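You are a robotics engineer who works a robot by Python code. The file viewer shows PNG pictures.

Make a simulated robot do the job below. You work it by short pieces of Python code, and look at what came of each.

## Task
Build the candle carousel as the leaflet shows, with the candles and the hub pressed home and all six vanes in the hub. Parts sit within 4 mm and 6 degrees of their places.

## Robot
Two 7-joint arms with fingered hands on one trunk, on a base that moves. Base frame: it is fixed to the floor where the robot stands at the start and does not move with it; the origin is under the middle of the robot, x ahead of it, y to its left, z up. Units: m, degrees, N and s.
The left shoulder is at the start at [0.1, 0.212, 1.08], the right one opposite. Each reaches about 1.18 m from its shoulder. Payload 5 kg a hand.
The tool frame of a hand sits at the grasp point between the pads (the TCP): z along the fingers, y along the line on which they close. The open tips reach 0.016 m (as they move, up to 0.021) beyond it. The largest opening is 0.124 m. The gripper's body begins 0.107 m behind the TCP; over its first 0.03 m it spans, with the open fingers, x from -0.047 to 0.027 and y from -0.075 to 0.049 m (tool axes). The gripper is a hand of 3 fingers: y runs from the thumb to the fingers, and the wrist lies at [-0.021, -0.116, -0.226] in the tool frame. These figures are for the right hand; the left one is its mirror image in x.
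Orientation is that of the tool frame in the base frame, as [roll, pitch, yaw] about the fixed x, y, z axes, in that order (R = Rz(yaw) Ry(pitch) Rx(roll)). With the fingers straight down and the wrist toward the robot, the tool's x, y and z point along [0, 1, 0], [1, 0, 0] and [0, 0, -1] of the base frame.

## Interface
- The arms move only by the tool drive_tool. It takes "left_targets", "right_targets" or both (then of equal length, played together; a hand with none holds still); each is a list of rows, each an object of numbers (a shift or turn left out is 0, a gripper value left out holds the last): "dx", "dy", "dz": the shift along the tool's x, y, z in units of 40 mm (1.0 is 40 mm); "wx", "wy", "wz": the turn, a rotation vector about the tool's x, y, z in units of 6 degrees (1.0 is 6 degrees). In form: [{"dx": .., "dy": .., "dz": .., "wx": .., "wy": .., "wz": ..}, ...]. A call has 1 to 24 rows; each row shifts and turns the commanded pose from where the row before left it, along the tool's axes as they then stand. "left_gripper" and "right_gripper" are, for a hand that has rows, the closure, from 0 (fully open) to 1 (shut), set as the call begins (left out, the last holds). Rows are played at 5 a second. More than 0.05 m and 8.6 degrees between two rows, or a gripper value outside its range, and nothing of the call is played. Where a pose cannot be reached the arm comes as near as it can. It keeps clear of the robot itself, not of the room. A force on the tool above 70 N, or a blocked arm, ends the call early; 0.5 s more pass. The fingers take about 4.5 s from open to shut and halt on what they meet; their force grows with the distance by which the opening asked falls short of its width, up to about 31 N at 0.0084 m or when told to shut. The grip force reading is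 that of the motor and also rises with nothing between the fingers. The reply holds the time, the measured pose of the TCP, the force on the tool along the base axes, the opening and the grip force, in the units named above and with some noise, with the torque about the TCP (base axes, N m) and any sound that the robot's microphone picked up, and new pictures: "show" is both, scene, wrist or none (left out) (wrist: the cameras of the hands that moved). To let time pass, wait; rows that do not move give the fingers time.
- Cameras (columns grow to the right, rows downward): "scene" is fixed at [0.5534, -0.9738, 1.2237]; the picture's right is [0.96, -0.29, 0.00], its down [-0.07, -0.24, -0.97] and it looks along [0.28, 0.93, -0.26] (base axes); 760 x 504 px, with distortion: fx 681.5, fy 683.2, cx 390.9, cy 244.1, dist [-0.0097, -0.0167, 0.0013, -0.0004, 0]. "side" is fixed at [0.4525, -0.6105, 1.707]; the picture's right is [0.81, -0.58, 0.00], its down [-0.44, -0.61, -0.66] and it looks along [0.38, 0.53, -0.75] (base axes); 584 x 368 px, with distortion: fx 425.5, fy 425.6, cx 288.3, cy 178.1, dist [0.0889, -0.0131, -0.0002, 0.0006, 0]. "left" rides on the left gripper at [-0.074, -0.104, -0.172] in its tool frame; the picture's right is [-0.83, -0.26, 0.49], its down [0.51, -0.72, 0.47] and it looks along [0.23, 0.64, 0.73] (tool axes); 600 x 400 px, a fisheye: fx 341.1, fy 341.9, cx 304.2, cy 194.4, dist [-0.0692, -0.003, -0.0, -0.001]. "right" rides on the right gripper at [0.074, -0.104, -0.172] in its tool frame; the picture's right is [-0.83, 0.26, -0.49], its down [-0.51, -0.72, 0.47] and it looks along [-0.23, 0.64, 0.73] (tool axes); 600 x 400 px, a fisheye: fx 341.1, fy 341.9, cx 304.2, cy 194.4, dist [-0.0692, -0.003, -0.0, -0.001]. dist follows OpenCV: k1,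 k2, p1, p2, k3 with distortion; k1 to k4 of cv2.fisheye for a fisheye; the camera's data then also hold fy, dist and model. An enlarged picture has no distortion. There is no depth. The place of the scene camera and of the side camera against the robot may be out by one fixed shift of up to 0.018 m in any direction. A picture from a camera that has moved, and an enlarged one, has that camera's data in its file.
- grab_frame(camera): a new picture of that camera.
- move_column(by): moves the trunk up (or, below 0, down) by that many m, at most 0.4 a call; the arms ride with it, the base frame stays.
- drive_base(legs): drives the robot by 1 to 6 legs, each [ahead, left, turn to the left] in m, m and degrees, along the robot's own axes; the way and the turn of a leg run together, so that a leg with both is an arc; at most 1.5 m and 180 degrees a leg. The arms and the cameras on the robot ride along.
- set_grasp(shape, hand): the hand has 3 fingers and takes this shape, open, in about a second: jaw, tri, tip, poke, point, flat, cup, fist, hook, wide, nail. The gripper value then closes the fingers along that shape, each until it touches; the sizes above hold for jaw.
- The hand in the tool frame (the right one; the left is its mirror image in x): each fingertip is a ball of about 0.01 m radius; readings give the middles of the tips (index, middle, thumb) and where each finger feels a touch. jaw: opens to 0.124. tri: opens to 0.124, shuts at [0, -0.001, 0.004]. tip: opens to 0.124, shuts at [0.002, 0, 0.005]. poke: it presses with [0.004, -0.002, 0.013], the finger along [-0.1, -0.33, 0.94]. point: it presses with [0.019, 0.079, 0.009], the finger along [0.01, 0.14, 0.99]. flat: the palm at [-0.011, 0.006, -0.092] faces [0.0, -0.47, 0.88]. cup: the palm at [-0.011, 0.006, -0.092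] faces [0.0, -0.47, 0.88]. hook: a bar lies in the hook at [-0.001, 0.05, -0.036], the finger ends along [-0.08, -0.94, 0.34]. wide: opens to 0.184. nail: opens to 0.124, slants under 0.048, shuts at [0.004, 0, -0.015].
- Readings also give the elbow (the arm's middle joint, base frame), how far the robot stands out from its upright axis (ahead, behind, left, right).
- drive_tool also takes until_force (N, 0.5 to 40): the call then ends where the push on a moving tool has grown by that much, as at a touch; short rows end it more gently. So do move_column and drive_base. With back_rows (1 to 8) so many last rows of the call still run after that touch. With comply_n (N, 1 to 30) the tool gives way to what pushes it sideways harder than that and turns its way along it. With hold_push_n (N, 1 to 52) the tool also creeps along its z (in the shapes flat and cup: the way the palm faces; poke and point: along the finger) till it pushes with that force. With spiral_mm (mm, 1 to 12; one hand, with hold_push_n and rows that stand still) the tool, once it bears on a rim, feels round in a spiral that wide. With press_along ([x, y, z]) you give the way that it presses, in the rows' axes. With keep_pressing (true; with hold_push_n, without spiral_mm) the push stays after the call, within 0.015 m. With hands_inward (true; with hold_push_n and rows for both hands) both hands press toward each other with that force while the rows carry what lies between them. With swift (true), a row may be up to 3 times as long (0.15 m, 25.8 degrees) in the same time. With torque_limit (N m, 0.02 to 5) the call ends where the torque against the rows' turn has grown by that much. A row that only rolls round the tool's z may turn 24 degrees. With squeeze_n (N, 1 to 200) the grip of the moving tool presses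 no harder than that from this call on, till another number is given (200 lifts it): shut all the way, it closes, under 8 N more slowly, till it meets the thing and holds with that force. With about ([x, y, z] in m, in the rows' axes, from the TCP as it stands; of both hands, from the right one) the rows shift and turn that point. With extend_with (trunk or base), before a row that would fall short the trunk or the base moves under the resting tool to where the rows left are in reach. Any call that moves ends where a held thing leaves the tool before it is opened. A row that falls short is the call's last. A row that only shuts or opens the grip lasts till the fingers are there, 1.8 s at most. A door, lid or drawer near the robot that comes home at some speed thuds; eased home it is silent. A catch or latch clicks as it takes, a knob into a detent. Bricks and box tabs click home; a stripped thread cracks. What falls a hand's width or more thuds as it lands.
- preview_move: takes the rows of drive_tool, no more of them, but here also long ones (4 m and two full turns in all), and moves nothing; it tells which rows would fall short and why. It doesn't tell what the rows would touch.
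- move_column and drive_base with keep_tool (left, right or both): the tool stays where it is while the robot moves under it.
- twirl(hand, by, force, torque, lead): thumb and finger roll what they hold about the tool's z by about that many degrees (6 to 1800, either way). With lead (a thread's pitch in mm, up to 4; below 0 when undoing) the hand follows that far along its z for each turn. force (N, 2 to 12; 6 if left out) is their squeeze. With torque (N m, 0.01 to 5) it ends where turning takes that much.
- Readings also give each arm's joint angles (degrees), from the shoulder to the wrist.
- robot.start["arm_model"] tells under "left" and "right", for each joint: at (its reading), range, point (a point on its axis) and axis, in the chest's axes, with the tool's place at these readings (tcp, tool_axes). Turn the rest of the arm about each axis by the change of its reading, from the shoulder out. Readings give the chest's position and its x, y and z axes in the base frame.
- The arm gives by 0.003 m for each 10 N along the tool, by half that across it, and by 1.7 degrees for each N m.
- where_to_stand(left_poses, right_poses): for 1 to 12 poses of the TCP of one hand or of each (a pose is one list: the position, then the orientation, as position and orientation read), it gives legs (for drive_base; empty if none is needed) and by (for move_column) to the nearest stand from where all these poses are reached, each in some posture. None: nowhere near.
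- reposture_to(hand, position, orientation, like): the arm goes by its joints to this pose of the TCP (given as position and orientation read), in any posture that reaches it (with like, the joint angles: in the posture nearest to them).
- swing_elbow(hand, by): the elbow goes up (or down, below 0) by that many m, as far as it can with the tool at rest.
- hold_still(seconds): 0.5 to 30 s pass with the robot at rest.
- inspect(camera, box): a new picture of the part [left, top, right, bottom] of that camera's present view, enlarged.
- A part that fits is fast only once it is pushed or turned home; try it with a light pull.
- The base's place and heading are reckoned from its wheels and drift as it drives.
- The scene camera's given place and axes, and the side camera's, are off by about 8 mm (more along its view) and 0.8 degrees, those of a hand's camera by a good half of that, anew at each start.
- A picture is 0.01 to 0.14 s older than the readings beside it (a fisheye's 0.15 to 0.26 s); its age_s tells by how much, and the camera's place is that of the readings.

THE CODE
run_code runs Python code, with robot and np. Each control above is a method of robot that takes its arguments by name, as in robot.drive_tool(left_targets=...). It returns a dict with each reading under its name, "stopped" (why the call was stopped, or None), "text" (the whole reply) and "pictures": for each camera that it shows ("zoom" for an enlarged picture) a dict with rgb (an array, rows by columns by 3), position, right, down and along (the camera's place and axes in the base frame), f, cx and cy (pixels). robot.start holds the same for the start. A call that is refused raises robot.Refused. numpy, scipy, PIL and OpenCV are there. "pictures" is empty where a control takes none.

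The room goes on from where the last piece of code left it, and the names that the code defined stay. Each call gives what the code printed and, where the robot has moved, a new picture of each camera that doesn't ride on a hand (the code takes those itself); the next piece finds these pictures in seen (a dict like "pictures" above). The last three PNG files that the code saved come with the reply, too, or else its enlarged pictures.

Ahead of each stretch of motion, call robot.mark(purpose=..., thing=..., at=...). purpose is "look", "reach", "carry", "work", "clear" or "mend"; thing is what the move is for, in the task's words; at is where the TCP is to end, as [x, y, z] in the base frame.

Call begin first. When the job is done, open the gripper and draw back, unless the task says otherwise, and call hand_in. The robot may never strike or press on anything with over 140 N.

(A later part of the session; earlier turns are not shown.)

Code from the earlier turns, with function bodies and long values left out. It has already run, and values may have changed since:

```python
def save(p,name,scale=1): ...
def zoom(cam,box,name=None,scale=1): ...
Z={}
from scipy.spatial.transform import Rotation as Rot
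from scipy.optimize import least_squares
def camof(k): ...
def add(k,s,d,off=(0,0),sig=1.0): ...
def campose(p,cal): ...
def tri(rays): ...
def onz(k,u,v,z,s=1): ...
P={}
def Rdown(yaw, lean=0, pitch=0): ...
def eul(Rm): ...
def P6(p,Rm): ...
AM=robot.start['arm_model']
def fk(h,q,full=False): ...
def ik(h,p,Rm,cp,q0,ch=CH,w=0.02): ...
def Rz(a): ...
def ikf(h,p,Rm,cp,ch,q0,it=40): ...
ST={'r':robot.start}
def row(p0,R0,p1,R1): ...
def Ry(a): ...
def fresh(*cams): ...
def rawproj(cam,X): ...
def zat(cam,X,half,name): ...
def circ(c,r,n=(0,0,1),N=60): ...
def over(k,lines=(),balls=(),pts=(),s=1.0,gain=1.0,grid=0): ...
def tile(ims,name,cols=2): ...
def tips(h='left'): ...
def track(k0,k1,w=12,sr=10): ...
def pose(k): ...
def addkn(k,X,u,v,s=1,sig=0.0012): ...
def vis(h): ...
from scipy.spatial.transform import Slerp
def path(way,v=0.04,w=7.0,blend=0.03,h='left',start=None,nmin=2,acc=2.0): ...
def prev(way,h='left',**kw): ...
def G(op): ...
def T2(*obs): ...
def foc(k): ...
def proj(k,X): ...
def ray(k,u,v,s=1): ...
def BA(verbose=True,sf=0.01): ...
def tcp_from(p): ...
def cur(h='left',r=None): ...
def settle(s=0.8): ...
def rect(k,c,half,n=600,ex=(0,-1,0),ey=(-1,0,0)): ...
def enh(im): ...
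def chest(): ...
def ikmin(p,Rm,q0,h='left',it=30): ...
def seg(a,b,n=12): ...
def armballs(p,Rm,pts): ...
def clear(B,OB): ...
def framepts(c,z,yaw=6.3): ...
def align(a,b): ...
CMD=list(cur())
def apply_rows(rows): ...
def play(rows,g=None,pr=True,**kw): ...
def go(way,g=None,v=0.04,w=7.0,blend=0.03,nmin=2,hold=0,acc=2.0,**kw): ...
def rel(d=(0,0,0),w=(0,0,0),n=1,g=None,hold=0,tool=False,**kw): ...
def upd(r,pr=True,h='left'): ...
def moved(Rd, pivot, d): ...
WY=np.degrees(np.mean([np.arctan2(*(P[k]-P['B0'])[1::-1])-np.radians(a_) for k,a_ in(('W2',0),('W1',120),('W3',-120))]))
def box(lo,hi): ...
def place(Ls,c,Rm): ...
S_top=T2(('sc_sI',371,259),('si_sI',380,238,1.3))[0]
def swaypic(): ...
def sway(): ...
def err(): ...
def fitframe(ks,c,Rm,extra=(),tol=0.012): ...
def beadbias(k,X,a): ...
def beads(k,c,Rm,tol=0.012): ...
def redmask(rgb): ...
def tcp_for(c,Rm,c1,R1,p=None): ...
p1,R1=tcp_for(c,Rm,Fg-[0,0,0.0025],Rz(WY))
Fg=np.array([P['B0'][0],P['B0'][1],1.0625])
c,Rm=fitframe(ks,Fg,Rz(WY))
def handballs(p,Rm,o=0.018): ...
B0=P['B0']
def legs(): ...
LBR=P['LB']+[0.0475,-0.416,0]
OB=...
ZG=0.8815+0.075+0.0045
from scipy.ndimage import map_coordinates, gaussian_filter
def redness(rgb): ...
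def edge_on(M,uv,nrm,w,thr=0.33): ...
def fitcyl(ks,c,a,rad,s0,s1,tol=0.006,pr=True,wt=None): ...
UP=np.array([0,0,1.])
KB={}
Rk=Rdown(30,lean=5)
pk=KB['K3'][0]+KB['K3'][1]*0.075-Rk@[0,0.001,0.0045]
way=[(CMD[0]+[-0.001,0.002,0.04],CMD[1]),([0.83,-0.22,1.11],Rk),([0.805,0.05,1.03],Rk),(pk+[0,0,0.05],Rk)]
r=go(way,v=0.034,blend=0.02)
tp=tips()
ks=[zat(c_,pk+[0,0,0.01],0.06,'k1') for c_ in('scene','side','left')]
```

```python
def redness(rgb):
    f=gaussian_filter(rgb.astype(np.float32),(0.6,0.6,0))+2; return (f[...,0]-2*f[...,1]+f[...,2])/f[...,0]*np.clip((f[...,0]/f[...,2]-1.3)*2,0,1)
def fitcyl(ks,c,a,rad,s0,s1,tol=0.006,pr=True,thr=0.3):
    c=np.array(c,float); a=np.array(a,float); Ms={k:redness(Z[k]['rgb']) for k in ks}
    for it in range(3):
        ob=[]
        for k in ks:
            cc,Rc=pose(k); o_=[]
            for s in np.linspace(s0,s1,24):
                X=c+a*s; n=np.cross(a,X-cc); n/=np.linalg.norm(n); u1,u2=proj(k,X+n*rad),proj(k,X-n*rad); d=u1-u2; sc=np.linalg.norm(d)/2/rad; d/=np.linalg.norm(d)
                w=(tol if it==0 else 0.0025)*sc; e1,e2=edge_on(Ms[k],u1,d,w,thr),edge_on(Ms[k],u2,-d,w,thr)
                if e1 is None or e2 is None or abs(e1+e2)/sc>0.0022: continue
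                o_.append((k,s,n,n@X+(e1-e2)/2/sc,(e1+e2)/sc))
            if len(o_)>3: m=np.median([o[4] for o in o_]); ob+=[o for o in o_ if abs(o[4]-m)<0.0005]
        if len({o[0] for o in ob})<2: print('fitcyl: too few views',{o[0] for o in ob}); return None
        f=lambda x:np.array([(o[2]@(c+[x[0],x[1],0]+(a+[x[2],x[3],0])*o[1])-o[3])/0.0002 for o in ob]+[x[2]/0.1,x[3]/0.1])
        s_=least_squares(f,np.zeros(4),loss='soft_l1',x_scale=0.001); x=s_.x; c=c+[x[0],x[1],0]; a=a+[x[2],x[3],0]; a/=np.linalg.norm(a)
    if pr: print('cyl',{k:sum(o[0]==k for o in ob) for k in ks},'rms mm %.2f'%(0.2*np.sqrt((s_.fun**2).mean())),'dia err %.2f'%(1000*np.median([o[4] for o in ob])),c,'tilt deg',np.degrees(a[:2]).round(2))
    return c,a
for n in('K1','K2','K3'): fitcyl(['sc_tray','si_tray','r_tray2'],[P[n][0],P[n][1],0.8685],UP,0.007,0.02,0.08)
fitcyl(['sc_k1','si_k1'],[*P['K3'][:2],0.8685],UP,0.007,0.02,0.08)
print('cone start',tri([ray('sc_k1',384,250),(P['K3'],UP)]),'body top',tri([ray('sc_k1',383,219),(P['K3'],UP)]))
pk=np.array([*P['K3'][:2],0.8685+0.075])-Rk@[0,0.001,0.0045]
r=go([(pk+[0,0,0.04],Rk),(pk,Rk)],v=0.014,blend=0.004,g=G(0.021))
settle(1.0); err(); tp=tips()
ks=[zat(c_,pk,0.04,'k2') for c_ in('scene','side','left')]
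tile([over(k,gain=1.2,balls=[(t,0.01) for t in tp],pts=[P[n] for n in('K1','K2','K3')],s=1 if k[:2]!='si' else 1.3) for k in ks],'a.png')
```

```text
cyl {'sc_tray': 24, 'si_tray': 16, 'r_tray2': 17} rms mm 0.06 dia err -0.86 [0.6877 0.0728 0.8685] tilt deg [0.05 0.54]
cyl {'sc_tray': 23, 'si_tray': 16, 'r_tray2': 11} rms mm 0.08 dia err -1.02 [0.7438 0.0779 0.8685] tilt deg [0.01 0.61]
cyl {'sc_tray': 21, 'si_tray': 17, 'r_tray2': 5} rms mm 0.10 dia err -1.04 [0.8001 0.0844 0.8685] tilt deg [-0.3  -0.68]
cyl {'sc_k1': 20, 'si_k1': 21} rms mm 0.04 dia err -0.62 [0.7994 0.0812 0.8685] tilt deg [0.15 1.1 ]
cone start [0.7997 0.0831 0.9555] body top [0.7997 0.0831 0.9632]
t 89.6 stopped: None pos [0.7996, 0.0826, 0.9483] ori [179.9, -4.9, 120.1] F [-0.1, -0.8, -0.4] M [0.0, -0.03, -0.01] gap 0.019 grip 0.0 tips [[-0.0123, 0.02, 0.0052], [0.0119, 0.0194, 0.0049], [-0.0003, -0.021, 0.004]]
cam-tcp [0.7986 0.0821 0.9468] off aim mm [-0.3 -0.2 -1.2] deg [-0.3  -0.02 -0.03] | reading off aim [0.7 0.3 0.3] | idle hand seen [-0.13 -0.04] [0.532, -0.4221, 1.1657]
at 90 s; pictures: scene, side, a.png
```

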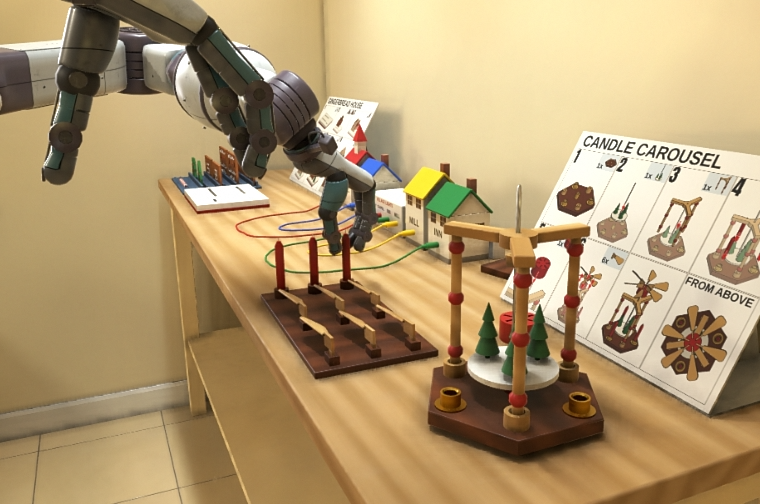

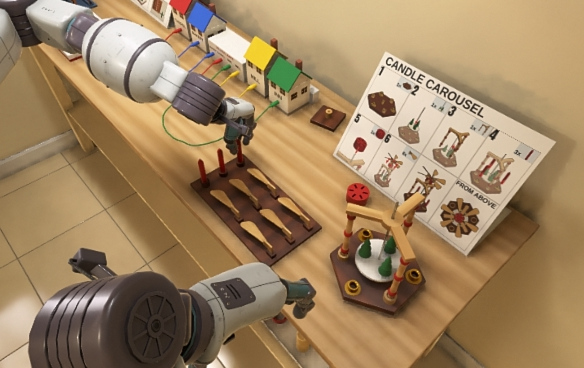

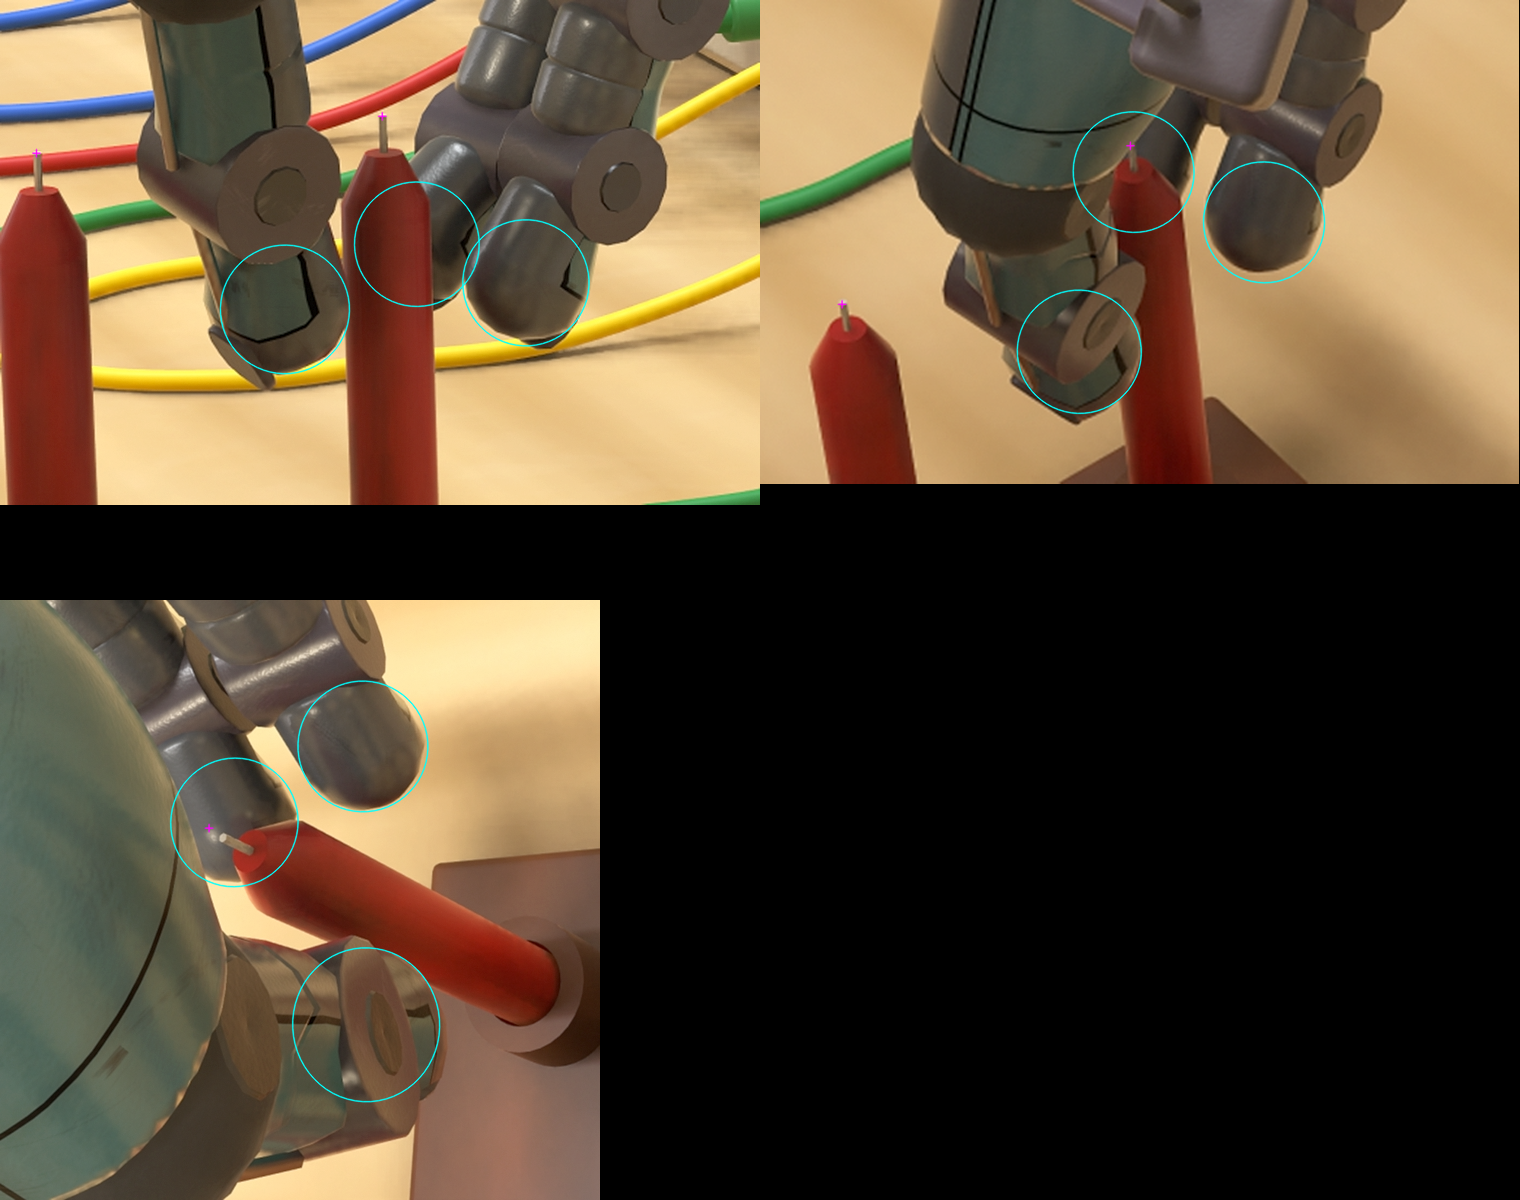

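```python
r=rel(g=1.0,squeeze_n=8)
if len(r.get('left_touch',[]))>=3:
    robot.mark(purpose='carry',thing='candle',at=[float(P['C2'][0]),float(P['C2'][1]),0.961])
    r=go([(CMD[0]+[0,0,0.035],CMD[1])],v=0.012)
settle(1.0); err()
def candle_guess():
    p,Rm=cur(); return p+Rm@[0,0.001,0.0045]-[0,0,0.075]
cg=candle_guess()
ks=[zat(c_,cg+[0,0,0.045],0.06,'k3') for c_ in('scene','side','left')]
res=fitcyl(ks,cg,UP,0.007,0.006,0.06,tol=0.007)
c,a=res
def candle_lines(c,a): return [circ(c,0.007,a),circ(c+a*0.087,0.007,a),[c,c+a*0.101]]
tile([over(k,gain=1.2,lines=candle_lines(c,a),s=1 if k[:2]!='si' else 1.3) for k in ks],'a.png')
```

```text
t 91.1 stopped: None pos [0.7998, 0.0825, 0.9486] ori [180.0, -4.9, 120.0] F [0.4, 0.5, 0.1] M [-0.02, -0.01, -0.03] gap 0.0026 grip 5.9 tips [[-0.0125, 0.009, 0.0049], [0.0132, 0.0114, 0.0049], [-0.0001, -0.0134, 0.0033]]
   > left_mean force: [0.02, -0.09, 0.14]
   > left_touch: [[-0.0057, 0.0064, 0.0063], [0.0073, 0.005, 0.0044], [0.0004, -0.0041, 0.0032]]
t 92.5 stopped: None pos [0.7993, 0.0829, 0.9821] ori [180.0, -4.9, 120.0] F [-0.7, 0.0, 0.2] M [0.0, -0.04, -0.02] gap 0.0029 grip 5.2 tips [[-0.0125, 0.009, 0.0049], [0.0111, 0.0111, 0.0043], [-0.0001, -0.0134, 0.0033]]
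   > left_touch: [[-0.0053, 0.0059, 0.006], [0.0062, 0.0052, 0.004], [-0.0001, -0.0044, 0.0036]]
cam-tcp [0.7998 0.0825 0.9817] off aim mm [ 0.8  0.2 -1.3] deg [-0.11 -0.19  0.04] | reading off aim [ 0.4  0.6 -0.9] | idle hand seen [-0.04 -0.04] [0.5321, -0.4221, 1.1657]
cyl {'sc_k3': 24, 'si_k3': 16, 'l_k3': 12} rms mm 0.06 dia err -0.88 [0.7979 0.0848 0.9022] tilt deg [3.02 0.48]
at 93 s; pictures: scene, side, a.png
```

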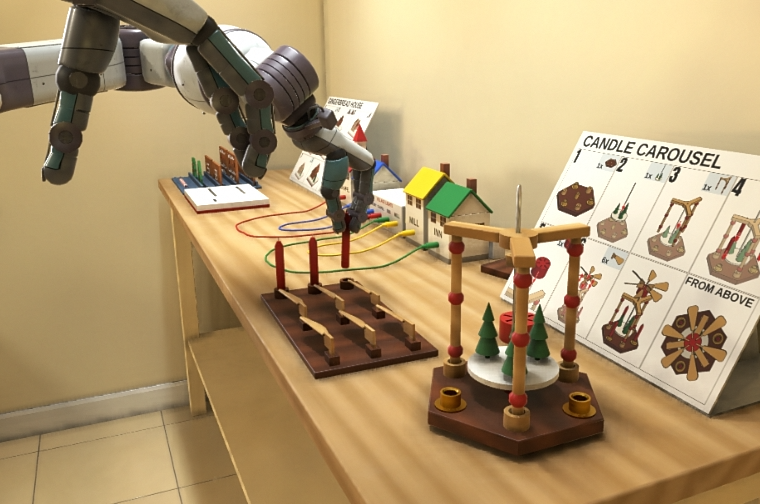

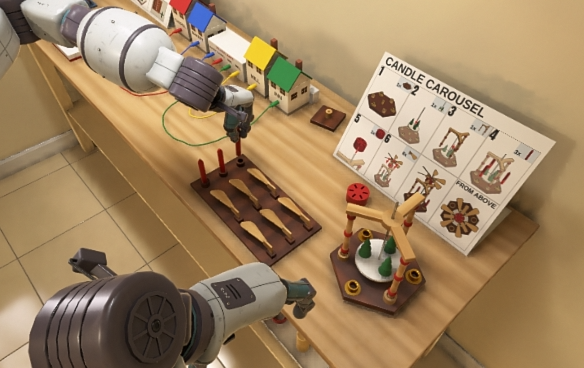

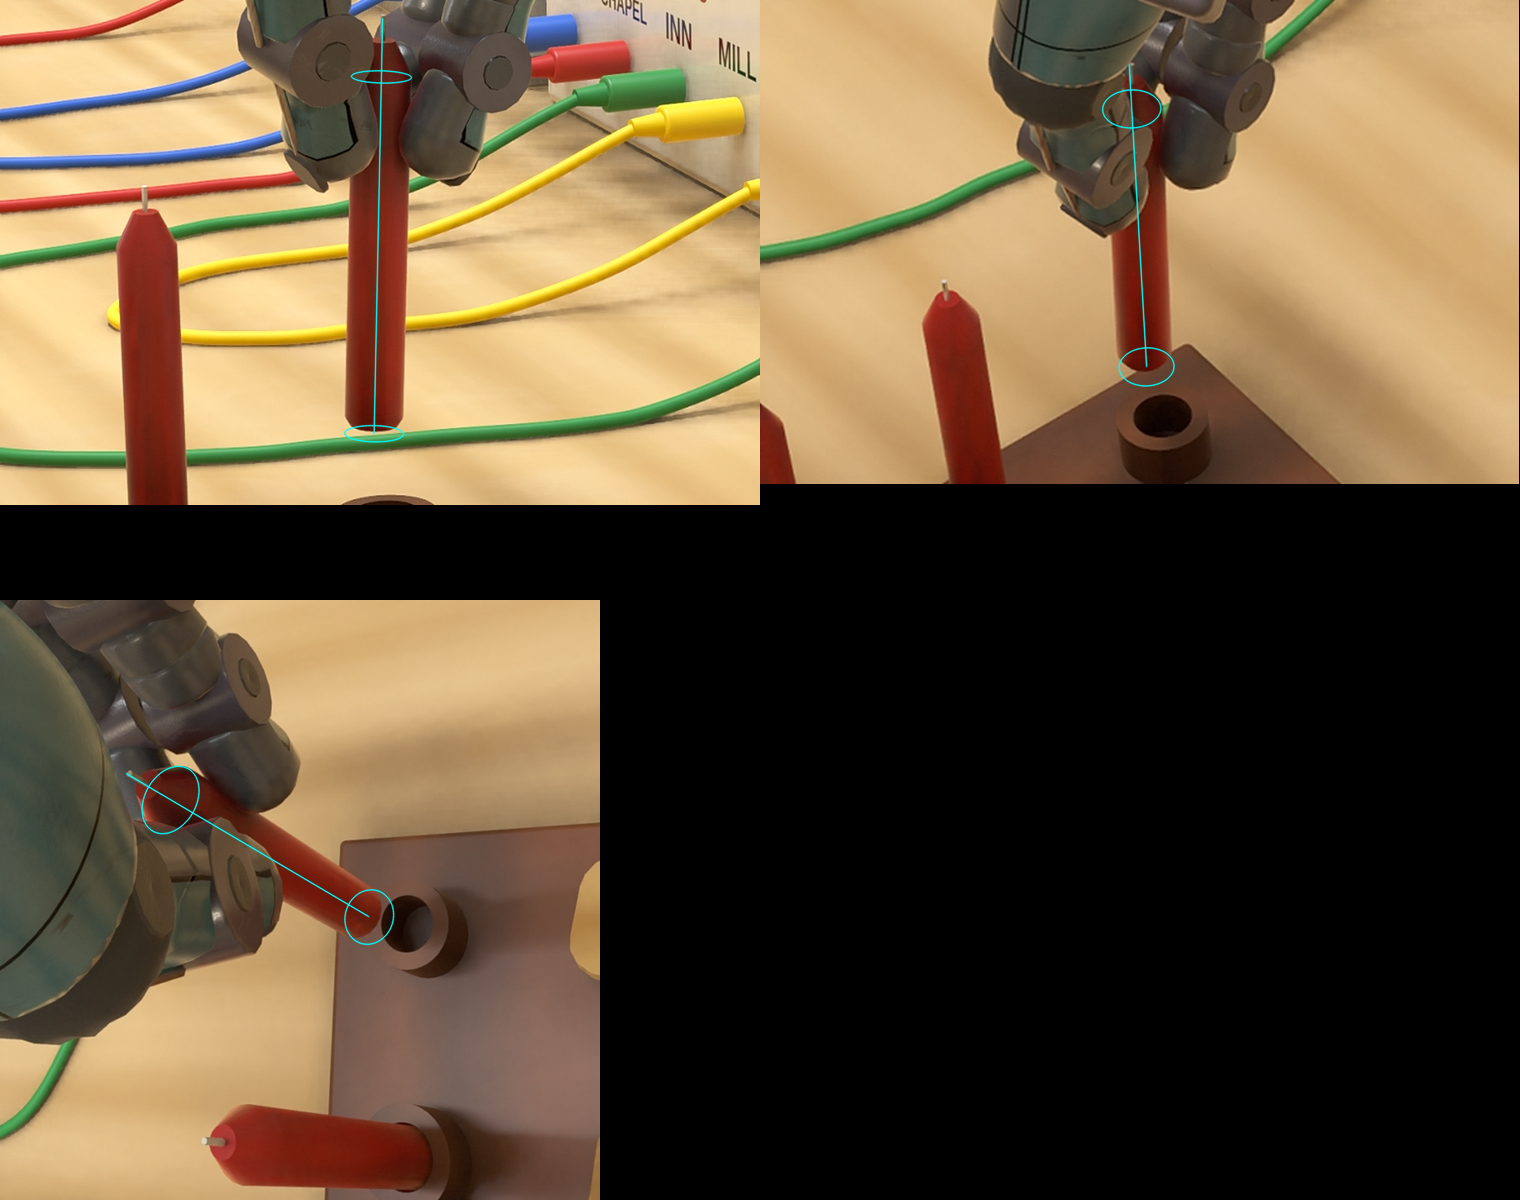

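```python
def check(way,o=0.016,held=None,skip=(),**kw):
    rows=path(way,start=tuple(CMD),**{'v':0.012,'w':3,**kw}); sv=list(CMD); q=ST['r']['left_joint angles']; best={}; mm=99
    lo,hi=np.array(AM['left']['range']).T
    for w_ in rows:
        apply_rows([w_]); q,pts=ikmin(CMD[0],CMD[1],q,it=4); mm=min(mm,np.minimum(q-lo,hi-q).min())
        B=handballs(CMD[0],CMD[1],o)+armballs(CMD[0],CMD[1],pts)+[('held',CMD[0]+CMD[1]@x,r_) for x,r_ in (held or [])]
        for k,v in clear(B,{k:v for k,v in OB.items() if k not in skip}).items(): best[k]=min(best.get(k,v),v)
    CMD[:]=sv; print('clear',best,'joint margin',round(mm),'elbow end',pts[3].round(2)); return min(v[0] for v in best.values())
def carry_candle(c,a,n,dyaw,via,h=0.007):
    Rd=Rz(dyaw)@align(a,UP); p1,R1=tcp_for(c,np.eye(3),P[n]+[0,0,h],Rd)
    p,Rm=cur(); held=[(Rm.T@(c+a*s-p),0.007) for s in(0.005,0.02,0.04,0.06)]
    way=[(v if np.ndim(v) else [p1[0],p1[1],v],Slerp([0,1],Rot.from_matrix([CMD[1],R1]))(f).as_matrix()) for v,f in via]+[(p1,R1)]
    ok=check(way+[(p1-[0,0,0.03],R1)],held=held,skip=('candles',),blend=0.025); return way,ok
c[2]=0.903
way,ok=carry_candle(c,a,'C2',-12,[([0.825,0.02,1.05],0.2),([0.92,-0.24,1.17],0.8),([0.934,-0.428,1.17],1),(1.08,1)])
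if ok>5:
    r=go(way,v=0.034,blend=0.025,acc=3,hold=1); print(r['left_elbow'],r['left_joint angles'])
```

```text
clear {'frame': (9, 'palm'), 'rod': (35, 'palm'), 'leaflet': (141, 'held'), 'rhand': (95, 'bulb')} joint margin 19 elbow end [ 0.65 -0.05  1.26]
t 98.6 stopped: None pos [0.9234, -0.4256, 0.9834] ori [176.9, -3.9, 108.2] F [-0.3, 0.2, 0.1] M [-0.01, 0.02, 0.02] gap 0.0002 grip 5.7 tips [[-0.0115, 0.0079, 0.0058], [0.0135, 0.0106, 0.0044], [0.0001, -0.0131, 0.0041]]
   > left_touch: [[-0.0058, 0.0051, 0.0059], [0.0068, 0.0059, 0.0044], [-0.0006, -0.004, 0.0033]]
[0.6488, -0.0477, 1.2789] [130.3, 13.0, -107.6, 70.4, 65.0, -86.7, 96.6]
at 99 s; pictures: scene, side
```

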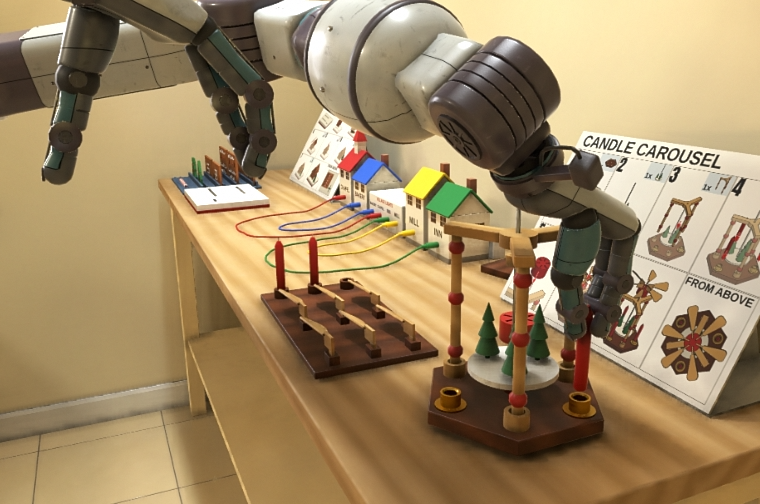

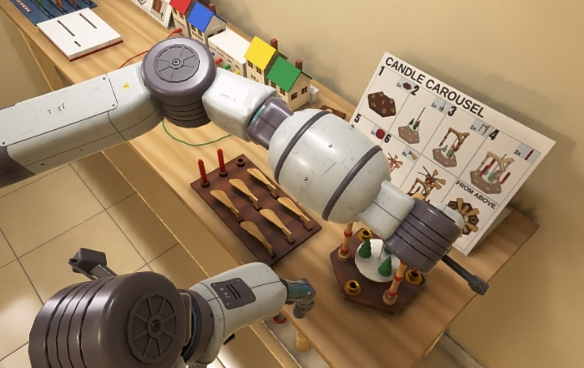

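```python
settle(0.5); err(); n='C2'
def holder(n): return [circ(P[n],0.0105),circ(P[n]-[0,0,0.0145],0.017)]
cg=P[n]+[0,0,0.007]
ks=[zat('scene',cg+[0,0,0.04],0.065,'k4'),zat('right',cg+[0,0,0.02],0.05,'k4'),zat('left',cg+[0,0,0.02],0.04,'k4')]
c,a=fitcyl(ks,cg,UP,0.007,0.006,0.06,tol=0.007); print((c-P[n])*1000)
print(fitcyl(ks[:2],c,a,0.007,0.006,0.06))
tile([over(k,gain=1.3,lines=candle_lines(c,a)+holder(n),s=1.2) for k in ks],'a.png')
```

```text
cam-tcp [ 0.9226 -0.4256  0.9834] off aim mm [ 0.8 -0.  -0.9] deg [-0.03 -0.12 -0.02] | reading off aim [ 1.6 -0.1 -1. ] | idle hand seen [-0.23 -0.2 ] [0.5319, -0.4221, 1.1659]
cyl {'sc_k4': 19, 'r_k4': 19, 'l_k4': 13} rms mm 0.07 dia err -0.52 [ 0.9256 -0.4206  0.9044] tilt deg [-0.65 -2.61]
[0.1501 2.1979 7.    ]
cyl {'sc_k4': 19, 'r_k4': 19} rms mm 0.04 dia err -0.72 [ 0.9257 -0.4206  0.9044] tilt deg [-0.66 -2.62]
(array([ 0.9257, -0.4206,  0.9044]), array([-0.0114, -0.0456,  0.9989]))
at 99 s; pictures: a.png
```

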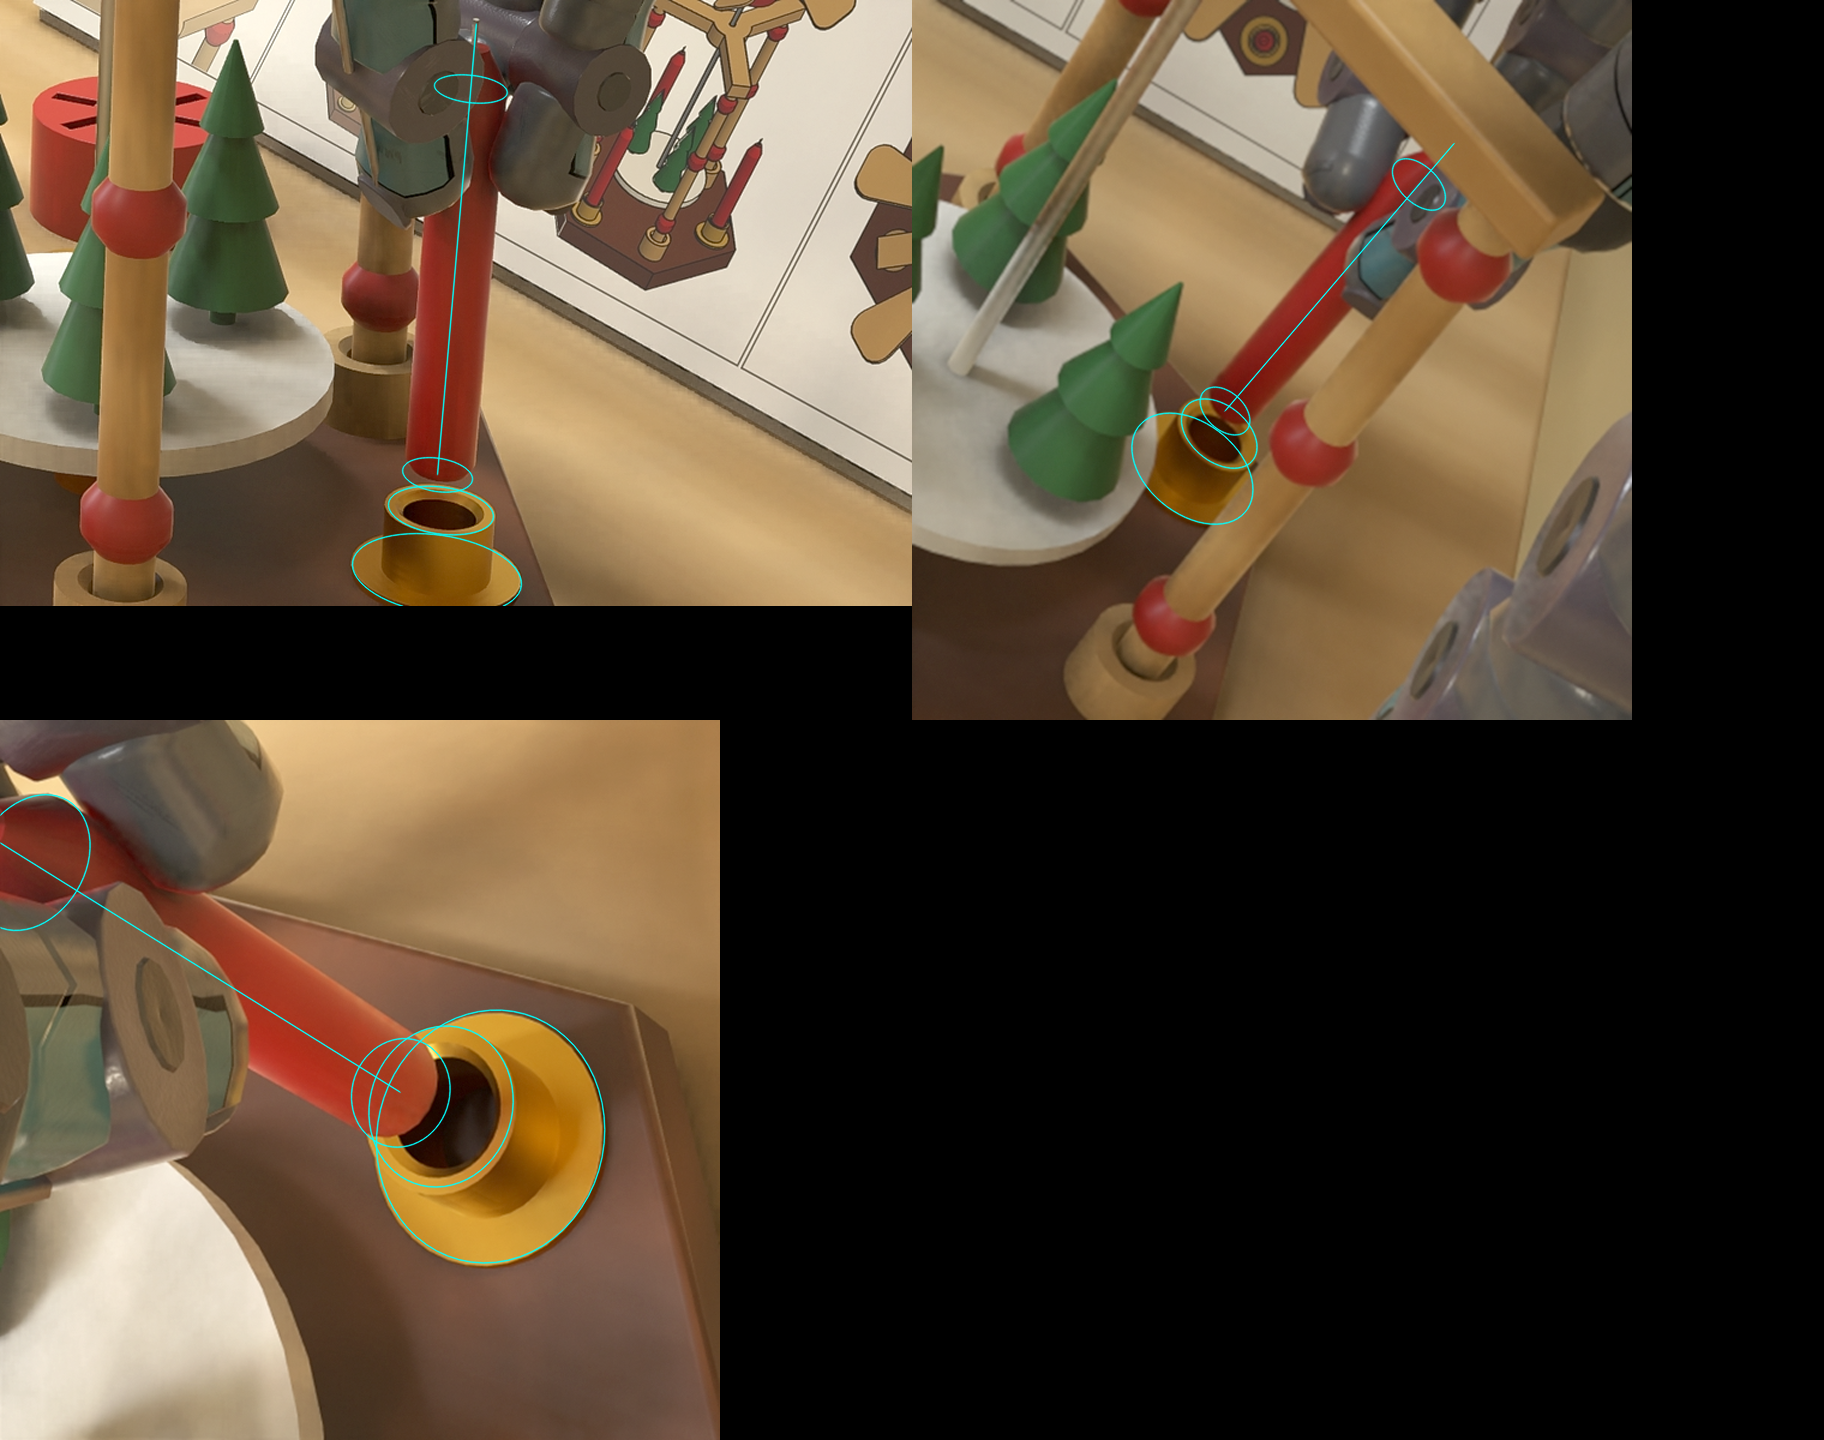

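```python
def insert_candle(c,a,n,F=12,extra=0.003):
    e=P[n]-c; e2=P[n]-(c+a*0.076); p0,R_=CMD
    way=[(p0+[e[0],e[1],e[2]+0.003],R_),(p0+[e[0],e[1],e[2]-0.004],R_),(p0+[e2[0],e2[1],e[2]-0.009],R_),(p0+[e2[0],e2[1],e[2]-0.016-extra],R_)]
    return go(way,v=0.0025,blend=0.001,until_force=F,hold=2)
def look_candle(n,tag,cams=('scene','right','left')):
    settle(0.8); err(); cg=P[n]-[0,0,0.016]
    ks=[zat(c_,cg+[0,0,0.05],0.065,tag) for c_ in cams]
    res=fitcyl(ks,cg,UP,0.007,0.022,0.062,tol=0.005); c,a=res if res else (cg,UP)
    tile([over(k,gain=1.3,lines=candle_lines(c,a)[1:]+holder(n),s=1.2) for k in ks],'a.png'); return c,a
c[2]+=0.0005
r=insert_candle(c,a,'C2')
c,a=look_candle('C2','k5',('scene','right'))
```

```text
t 102.0 stopped: None pos [0.9222, -0.4251, 0.9591] ori [176.9, -3.8, 108.1] F [0.8, 0.2, 4.7] M [0.02, -0.03, 0.0] gap 0.0017 grip 7.6 tips [[-0.0131, 0.0077, 0.0049], [0.0135, 0.0106, 0.0044], [0.001, -0.0123, 0.0026]]
   > left_mean force: [1.04, -0.88, 3.96]
   > left_touch: [[-0.0061, 0.0055, 0.0048], [0.0066, 0.0063, 0.0038], [-0.0003, -0.004, 0.0051]]
   > heard: snap
cam-tcp [ 0.9228 -0.4242  0.9582] off aim mm [0.2 0.1 0.3] deg [-0.11 -0.26 -0.02] | reading off aim [-0.3 -0.9  1.2] | idle hand seen [-0.56 -0.14] [0.5311, -0.4217, 1.1662]
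cyl {'sc_k5': 20, 'r_k5': 14} rms mm 0.03 dia err -0.42 [ 0.9252 -0.4221  0.8814] tilt deg [ 0.02 -0.12]
at 102 s; pictures: scene, side, a.png
```

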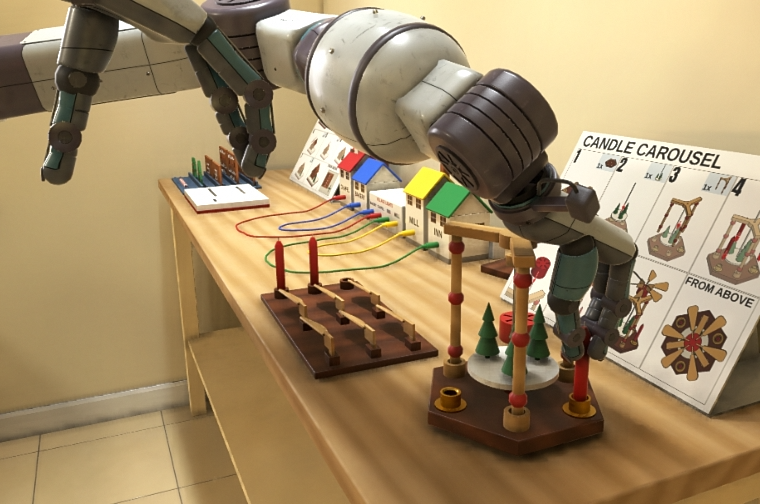

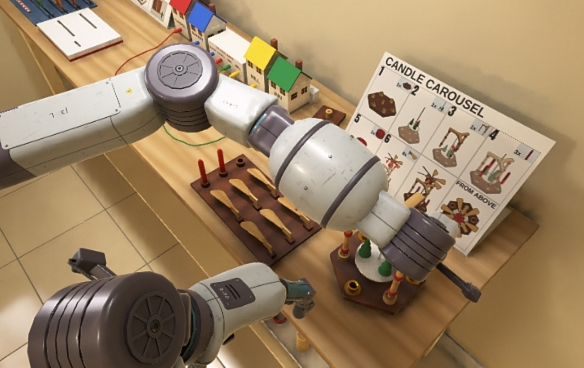

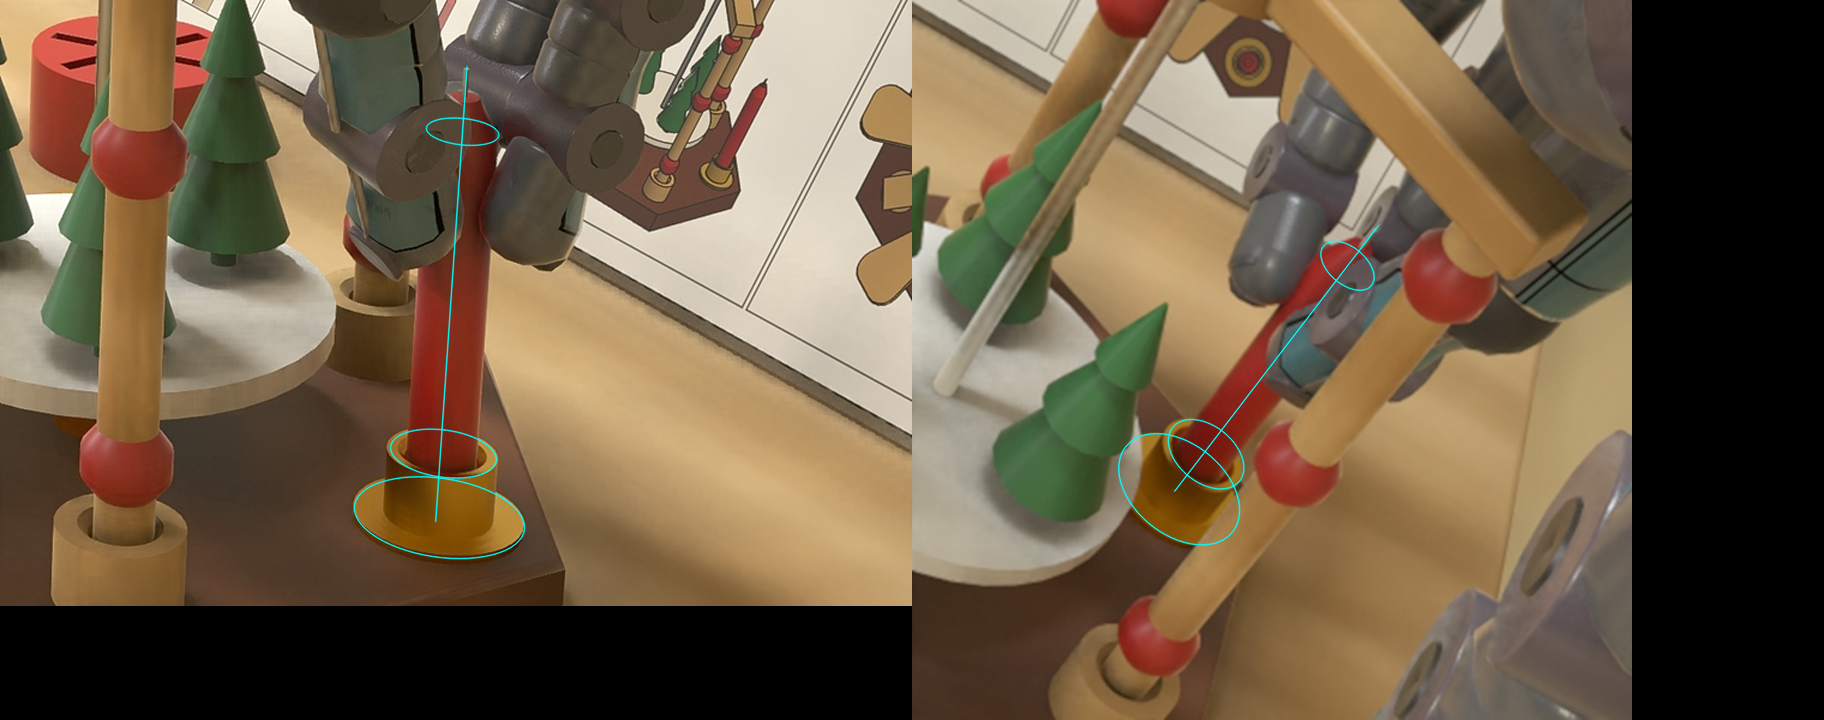

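```python
robot.mark(purpose='work',thing='candle',at=[float(v) for v in CMD[0]+[0,0,0.004]])
r=rel([0,0,0.0045],n=3,hold=3,until_force=8)
c,a=look_candle('C2','k6',('scene','right'))
```

```text
t 103.7 stopped: None pos [0.9221, -0.4238, 0.9612] ori [177.0, -3.8, 108.2] F [-0.3, 0.2, -2.3] M [-0.01, 0.04, -0.01] gap 0.0001 grip 7.6 tips [[-0.0121, 0.0068, 0.005], [0.0117, 0.0119, 0.0053], [0.0011, -0.0119, 0.0039]]
   > left_mean force: [0.15, -0.28, -2.09]
   > left_touch: [[-0.0057, 0.0053, 0.0058], [0.0066, 0.007, 0.005], [-0.0007, -0.0035, 0.0038]]
cam-tcp [ 0.9228 -0.4247  0.9601] off aim mm [ 0.3 -0.4 -2.3] deg [-0.11 -0.16 -0.02] | reading off aim [-0.4  0.4 -1.2] | idle hand seen [ 0.19 -0.03] [0.5316, -0.4226, 1.1656]
cyl {'sc_k6': 21, 'r_k6': 15} rms mm 0.03 dia err -0.46 [ 0.9255 -0.4216  0.8814] tilt deg [ 0.16 -0.06]
at 104 s; pictures: scene, side, a.png
```

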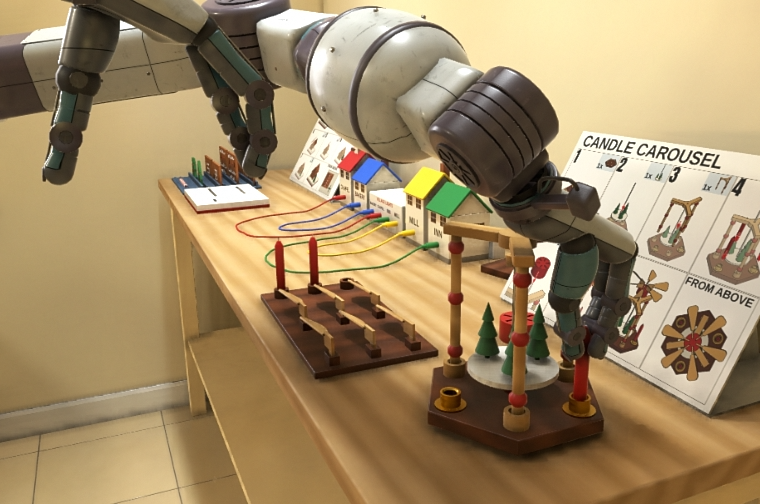

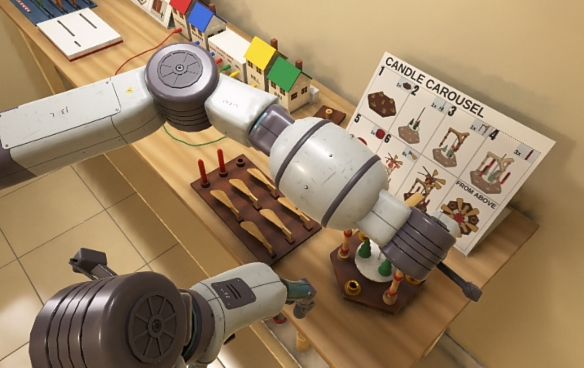

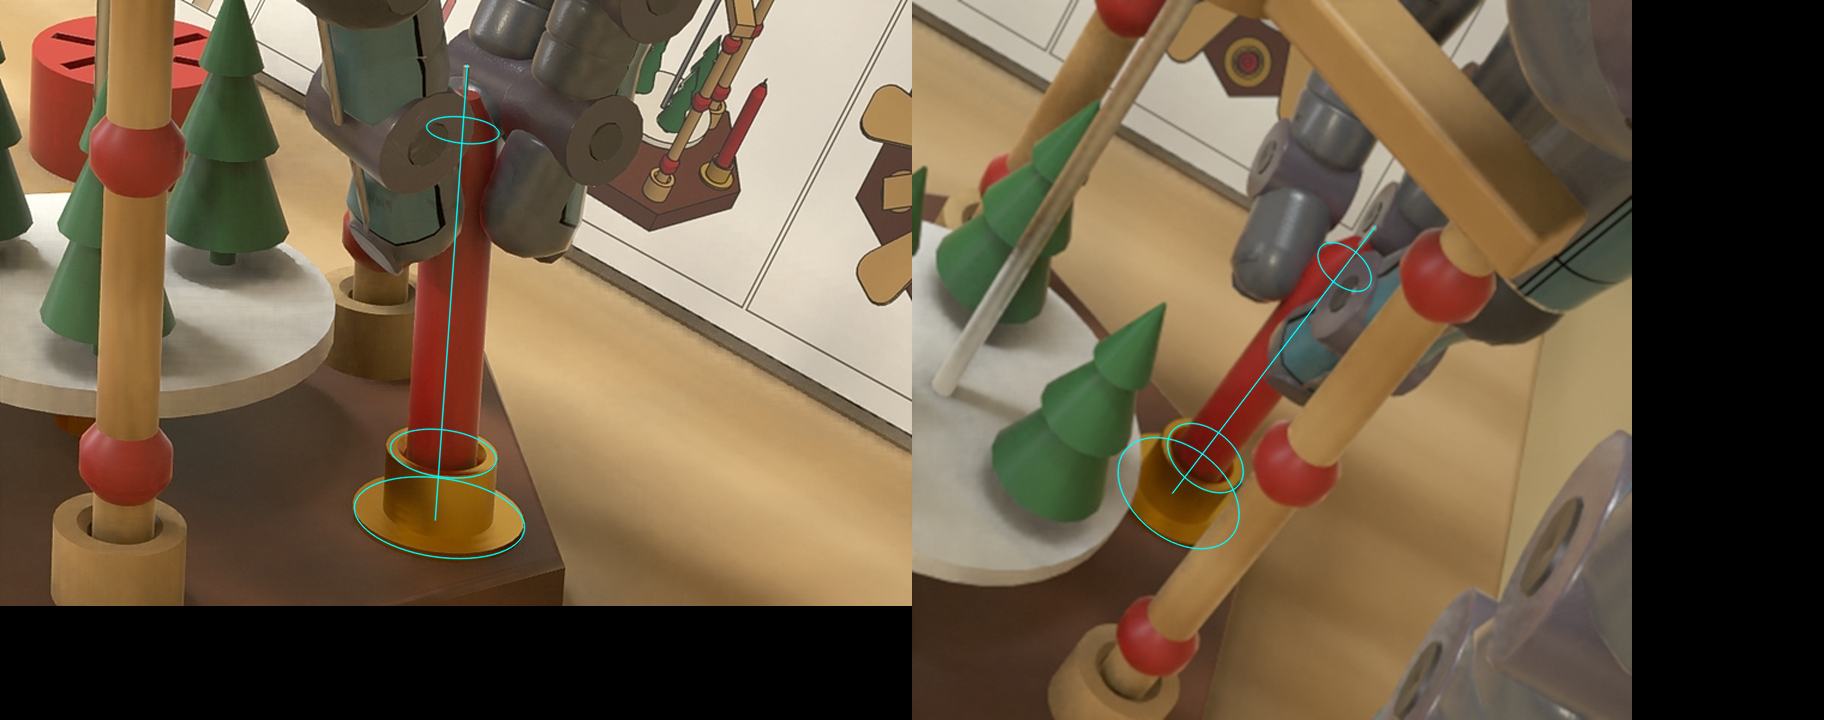

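```python
robot.mark(purpose='clear',thing='candle',at=[0.93,-0.43,1.12])
rel(g=G(0.021))
Rk=Rdown(-24); pk=np.array([*P['K2'][:2],0.8685+0.075])-Rk@[0,0.001,0.0045]
def mix(R0_,R1_,f): return Slerp([0,1],Rot.from_matrix([R0_,R1_]))(f).as_matrix()
way=[(CMD[0]+[0,0,0.05],CMD[1]),(CMD[0]+[0.012,-0.008,0.185],CMD[1]),([0.91,-0.27,1.15],mix(CMD[1],Rk,0.3)),([0.76,0.055,1.04],Rk),(pk+[0,0,0.045],Rk)]
if check(way+[(pk,Rk)],o=0.021,skip=('candles',),blend=0.025)>5:
    robot.mark(purpose='reach',thing='candle',at=[float(v) for v in pk])
    r=go(way,v=0.04,blend=0.025); print(r['left_elbow'],r['left_joint angles'])
settle(1.0); err(); tp=tips()
ks=[zat(c_,pk+[0,0,0.02],0.05,'k1') for c_ in('scene','side','left')]+[zat('side',B0,0.1,'b2')]
tile([over(k,gain=1.2,balls=[(t,0.01) for t in tp],pts=[P[n] for n in('K1','K2','C1','C3')],s=1 if k[:2]!='si' else 1.3) for k in ks],'a.png')
```

```text
t 105.1 stopped: None pos [0.9223, -0.424, 0.9618] ori [177.0, -3.8, 108.2] F [-0.5, 0.1, -0.4] M [0.01, 0.02, -0.02] gap 0.0206 grip 0.0 tips [[-0.0122, 0.0211, 0.0052], [0.0122, 0.02, 0.0045], [0.0001, -0.0213, 0.0039]]
   > left_mean force: [-0.14, -0.26, -1.43]
clear {'frame': (11, 'tbase'), 'rod': (25, 'thumb'), 'leaflet': (145, 'fing'), 'rhand': (96, 'bulb')} joint margin 16 elbow end [0.37 0.49 1.19]
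t 110.0 stopped: None pos [0.7435, 0.0777, 0.9905] ori [179.8, 0.1, 66.1] F [0.1, -1.1, 0.0] M [-0.03, -0.01, -0.03] gap 0.0213 grip 0.0 tips [[-0.0122, 0.0211, 0.0052], [0.0122, 0.02, 0.0045], [-0.0004, -0.0213, 0.004]]
[0.367, 0.4869, 1.1977] [137.6, 92.6, -105.3, 127.7, 69.8, -61.2, 36.7]
cam-tcp [0.743  0.0773 0.9916] off aim mm [ 0.2 -1.4 -1.4] deg [-0.31 -0.04  0.12] | reading off aim [ 0.7 -1.1 -2.5] | idle hand seen [-0.15 -0.08] [0.5313, -0.4226, 1.1657]
at 110 s; pictures: scene, side, a.png
```

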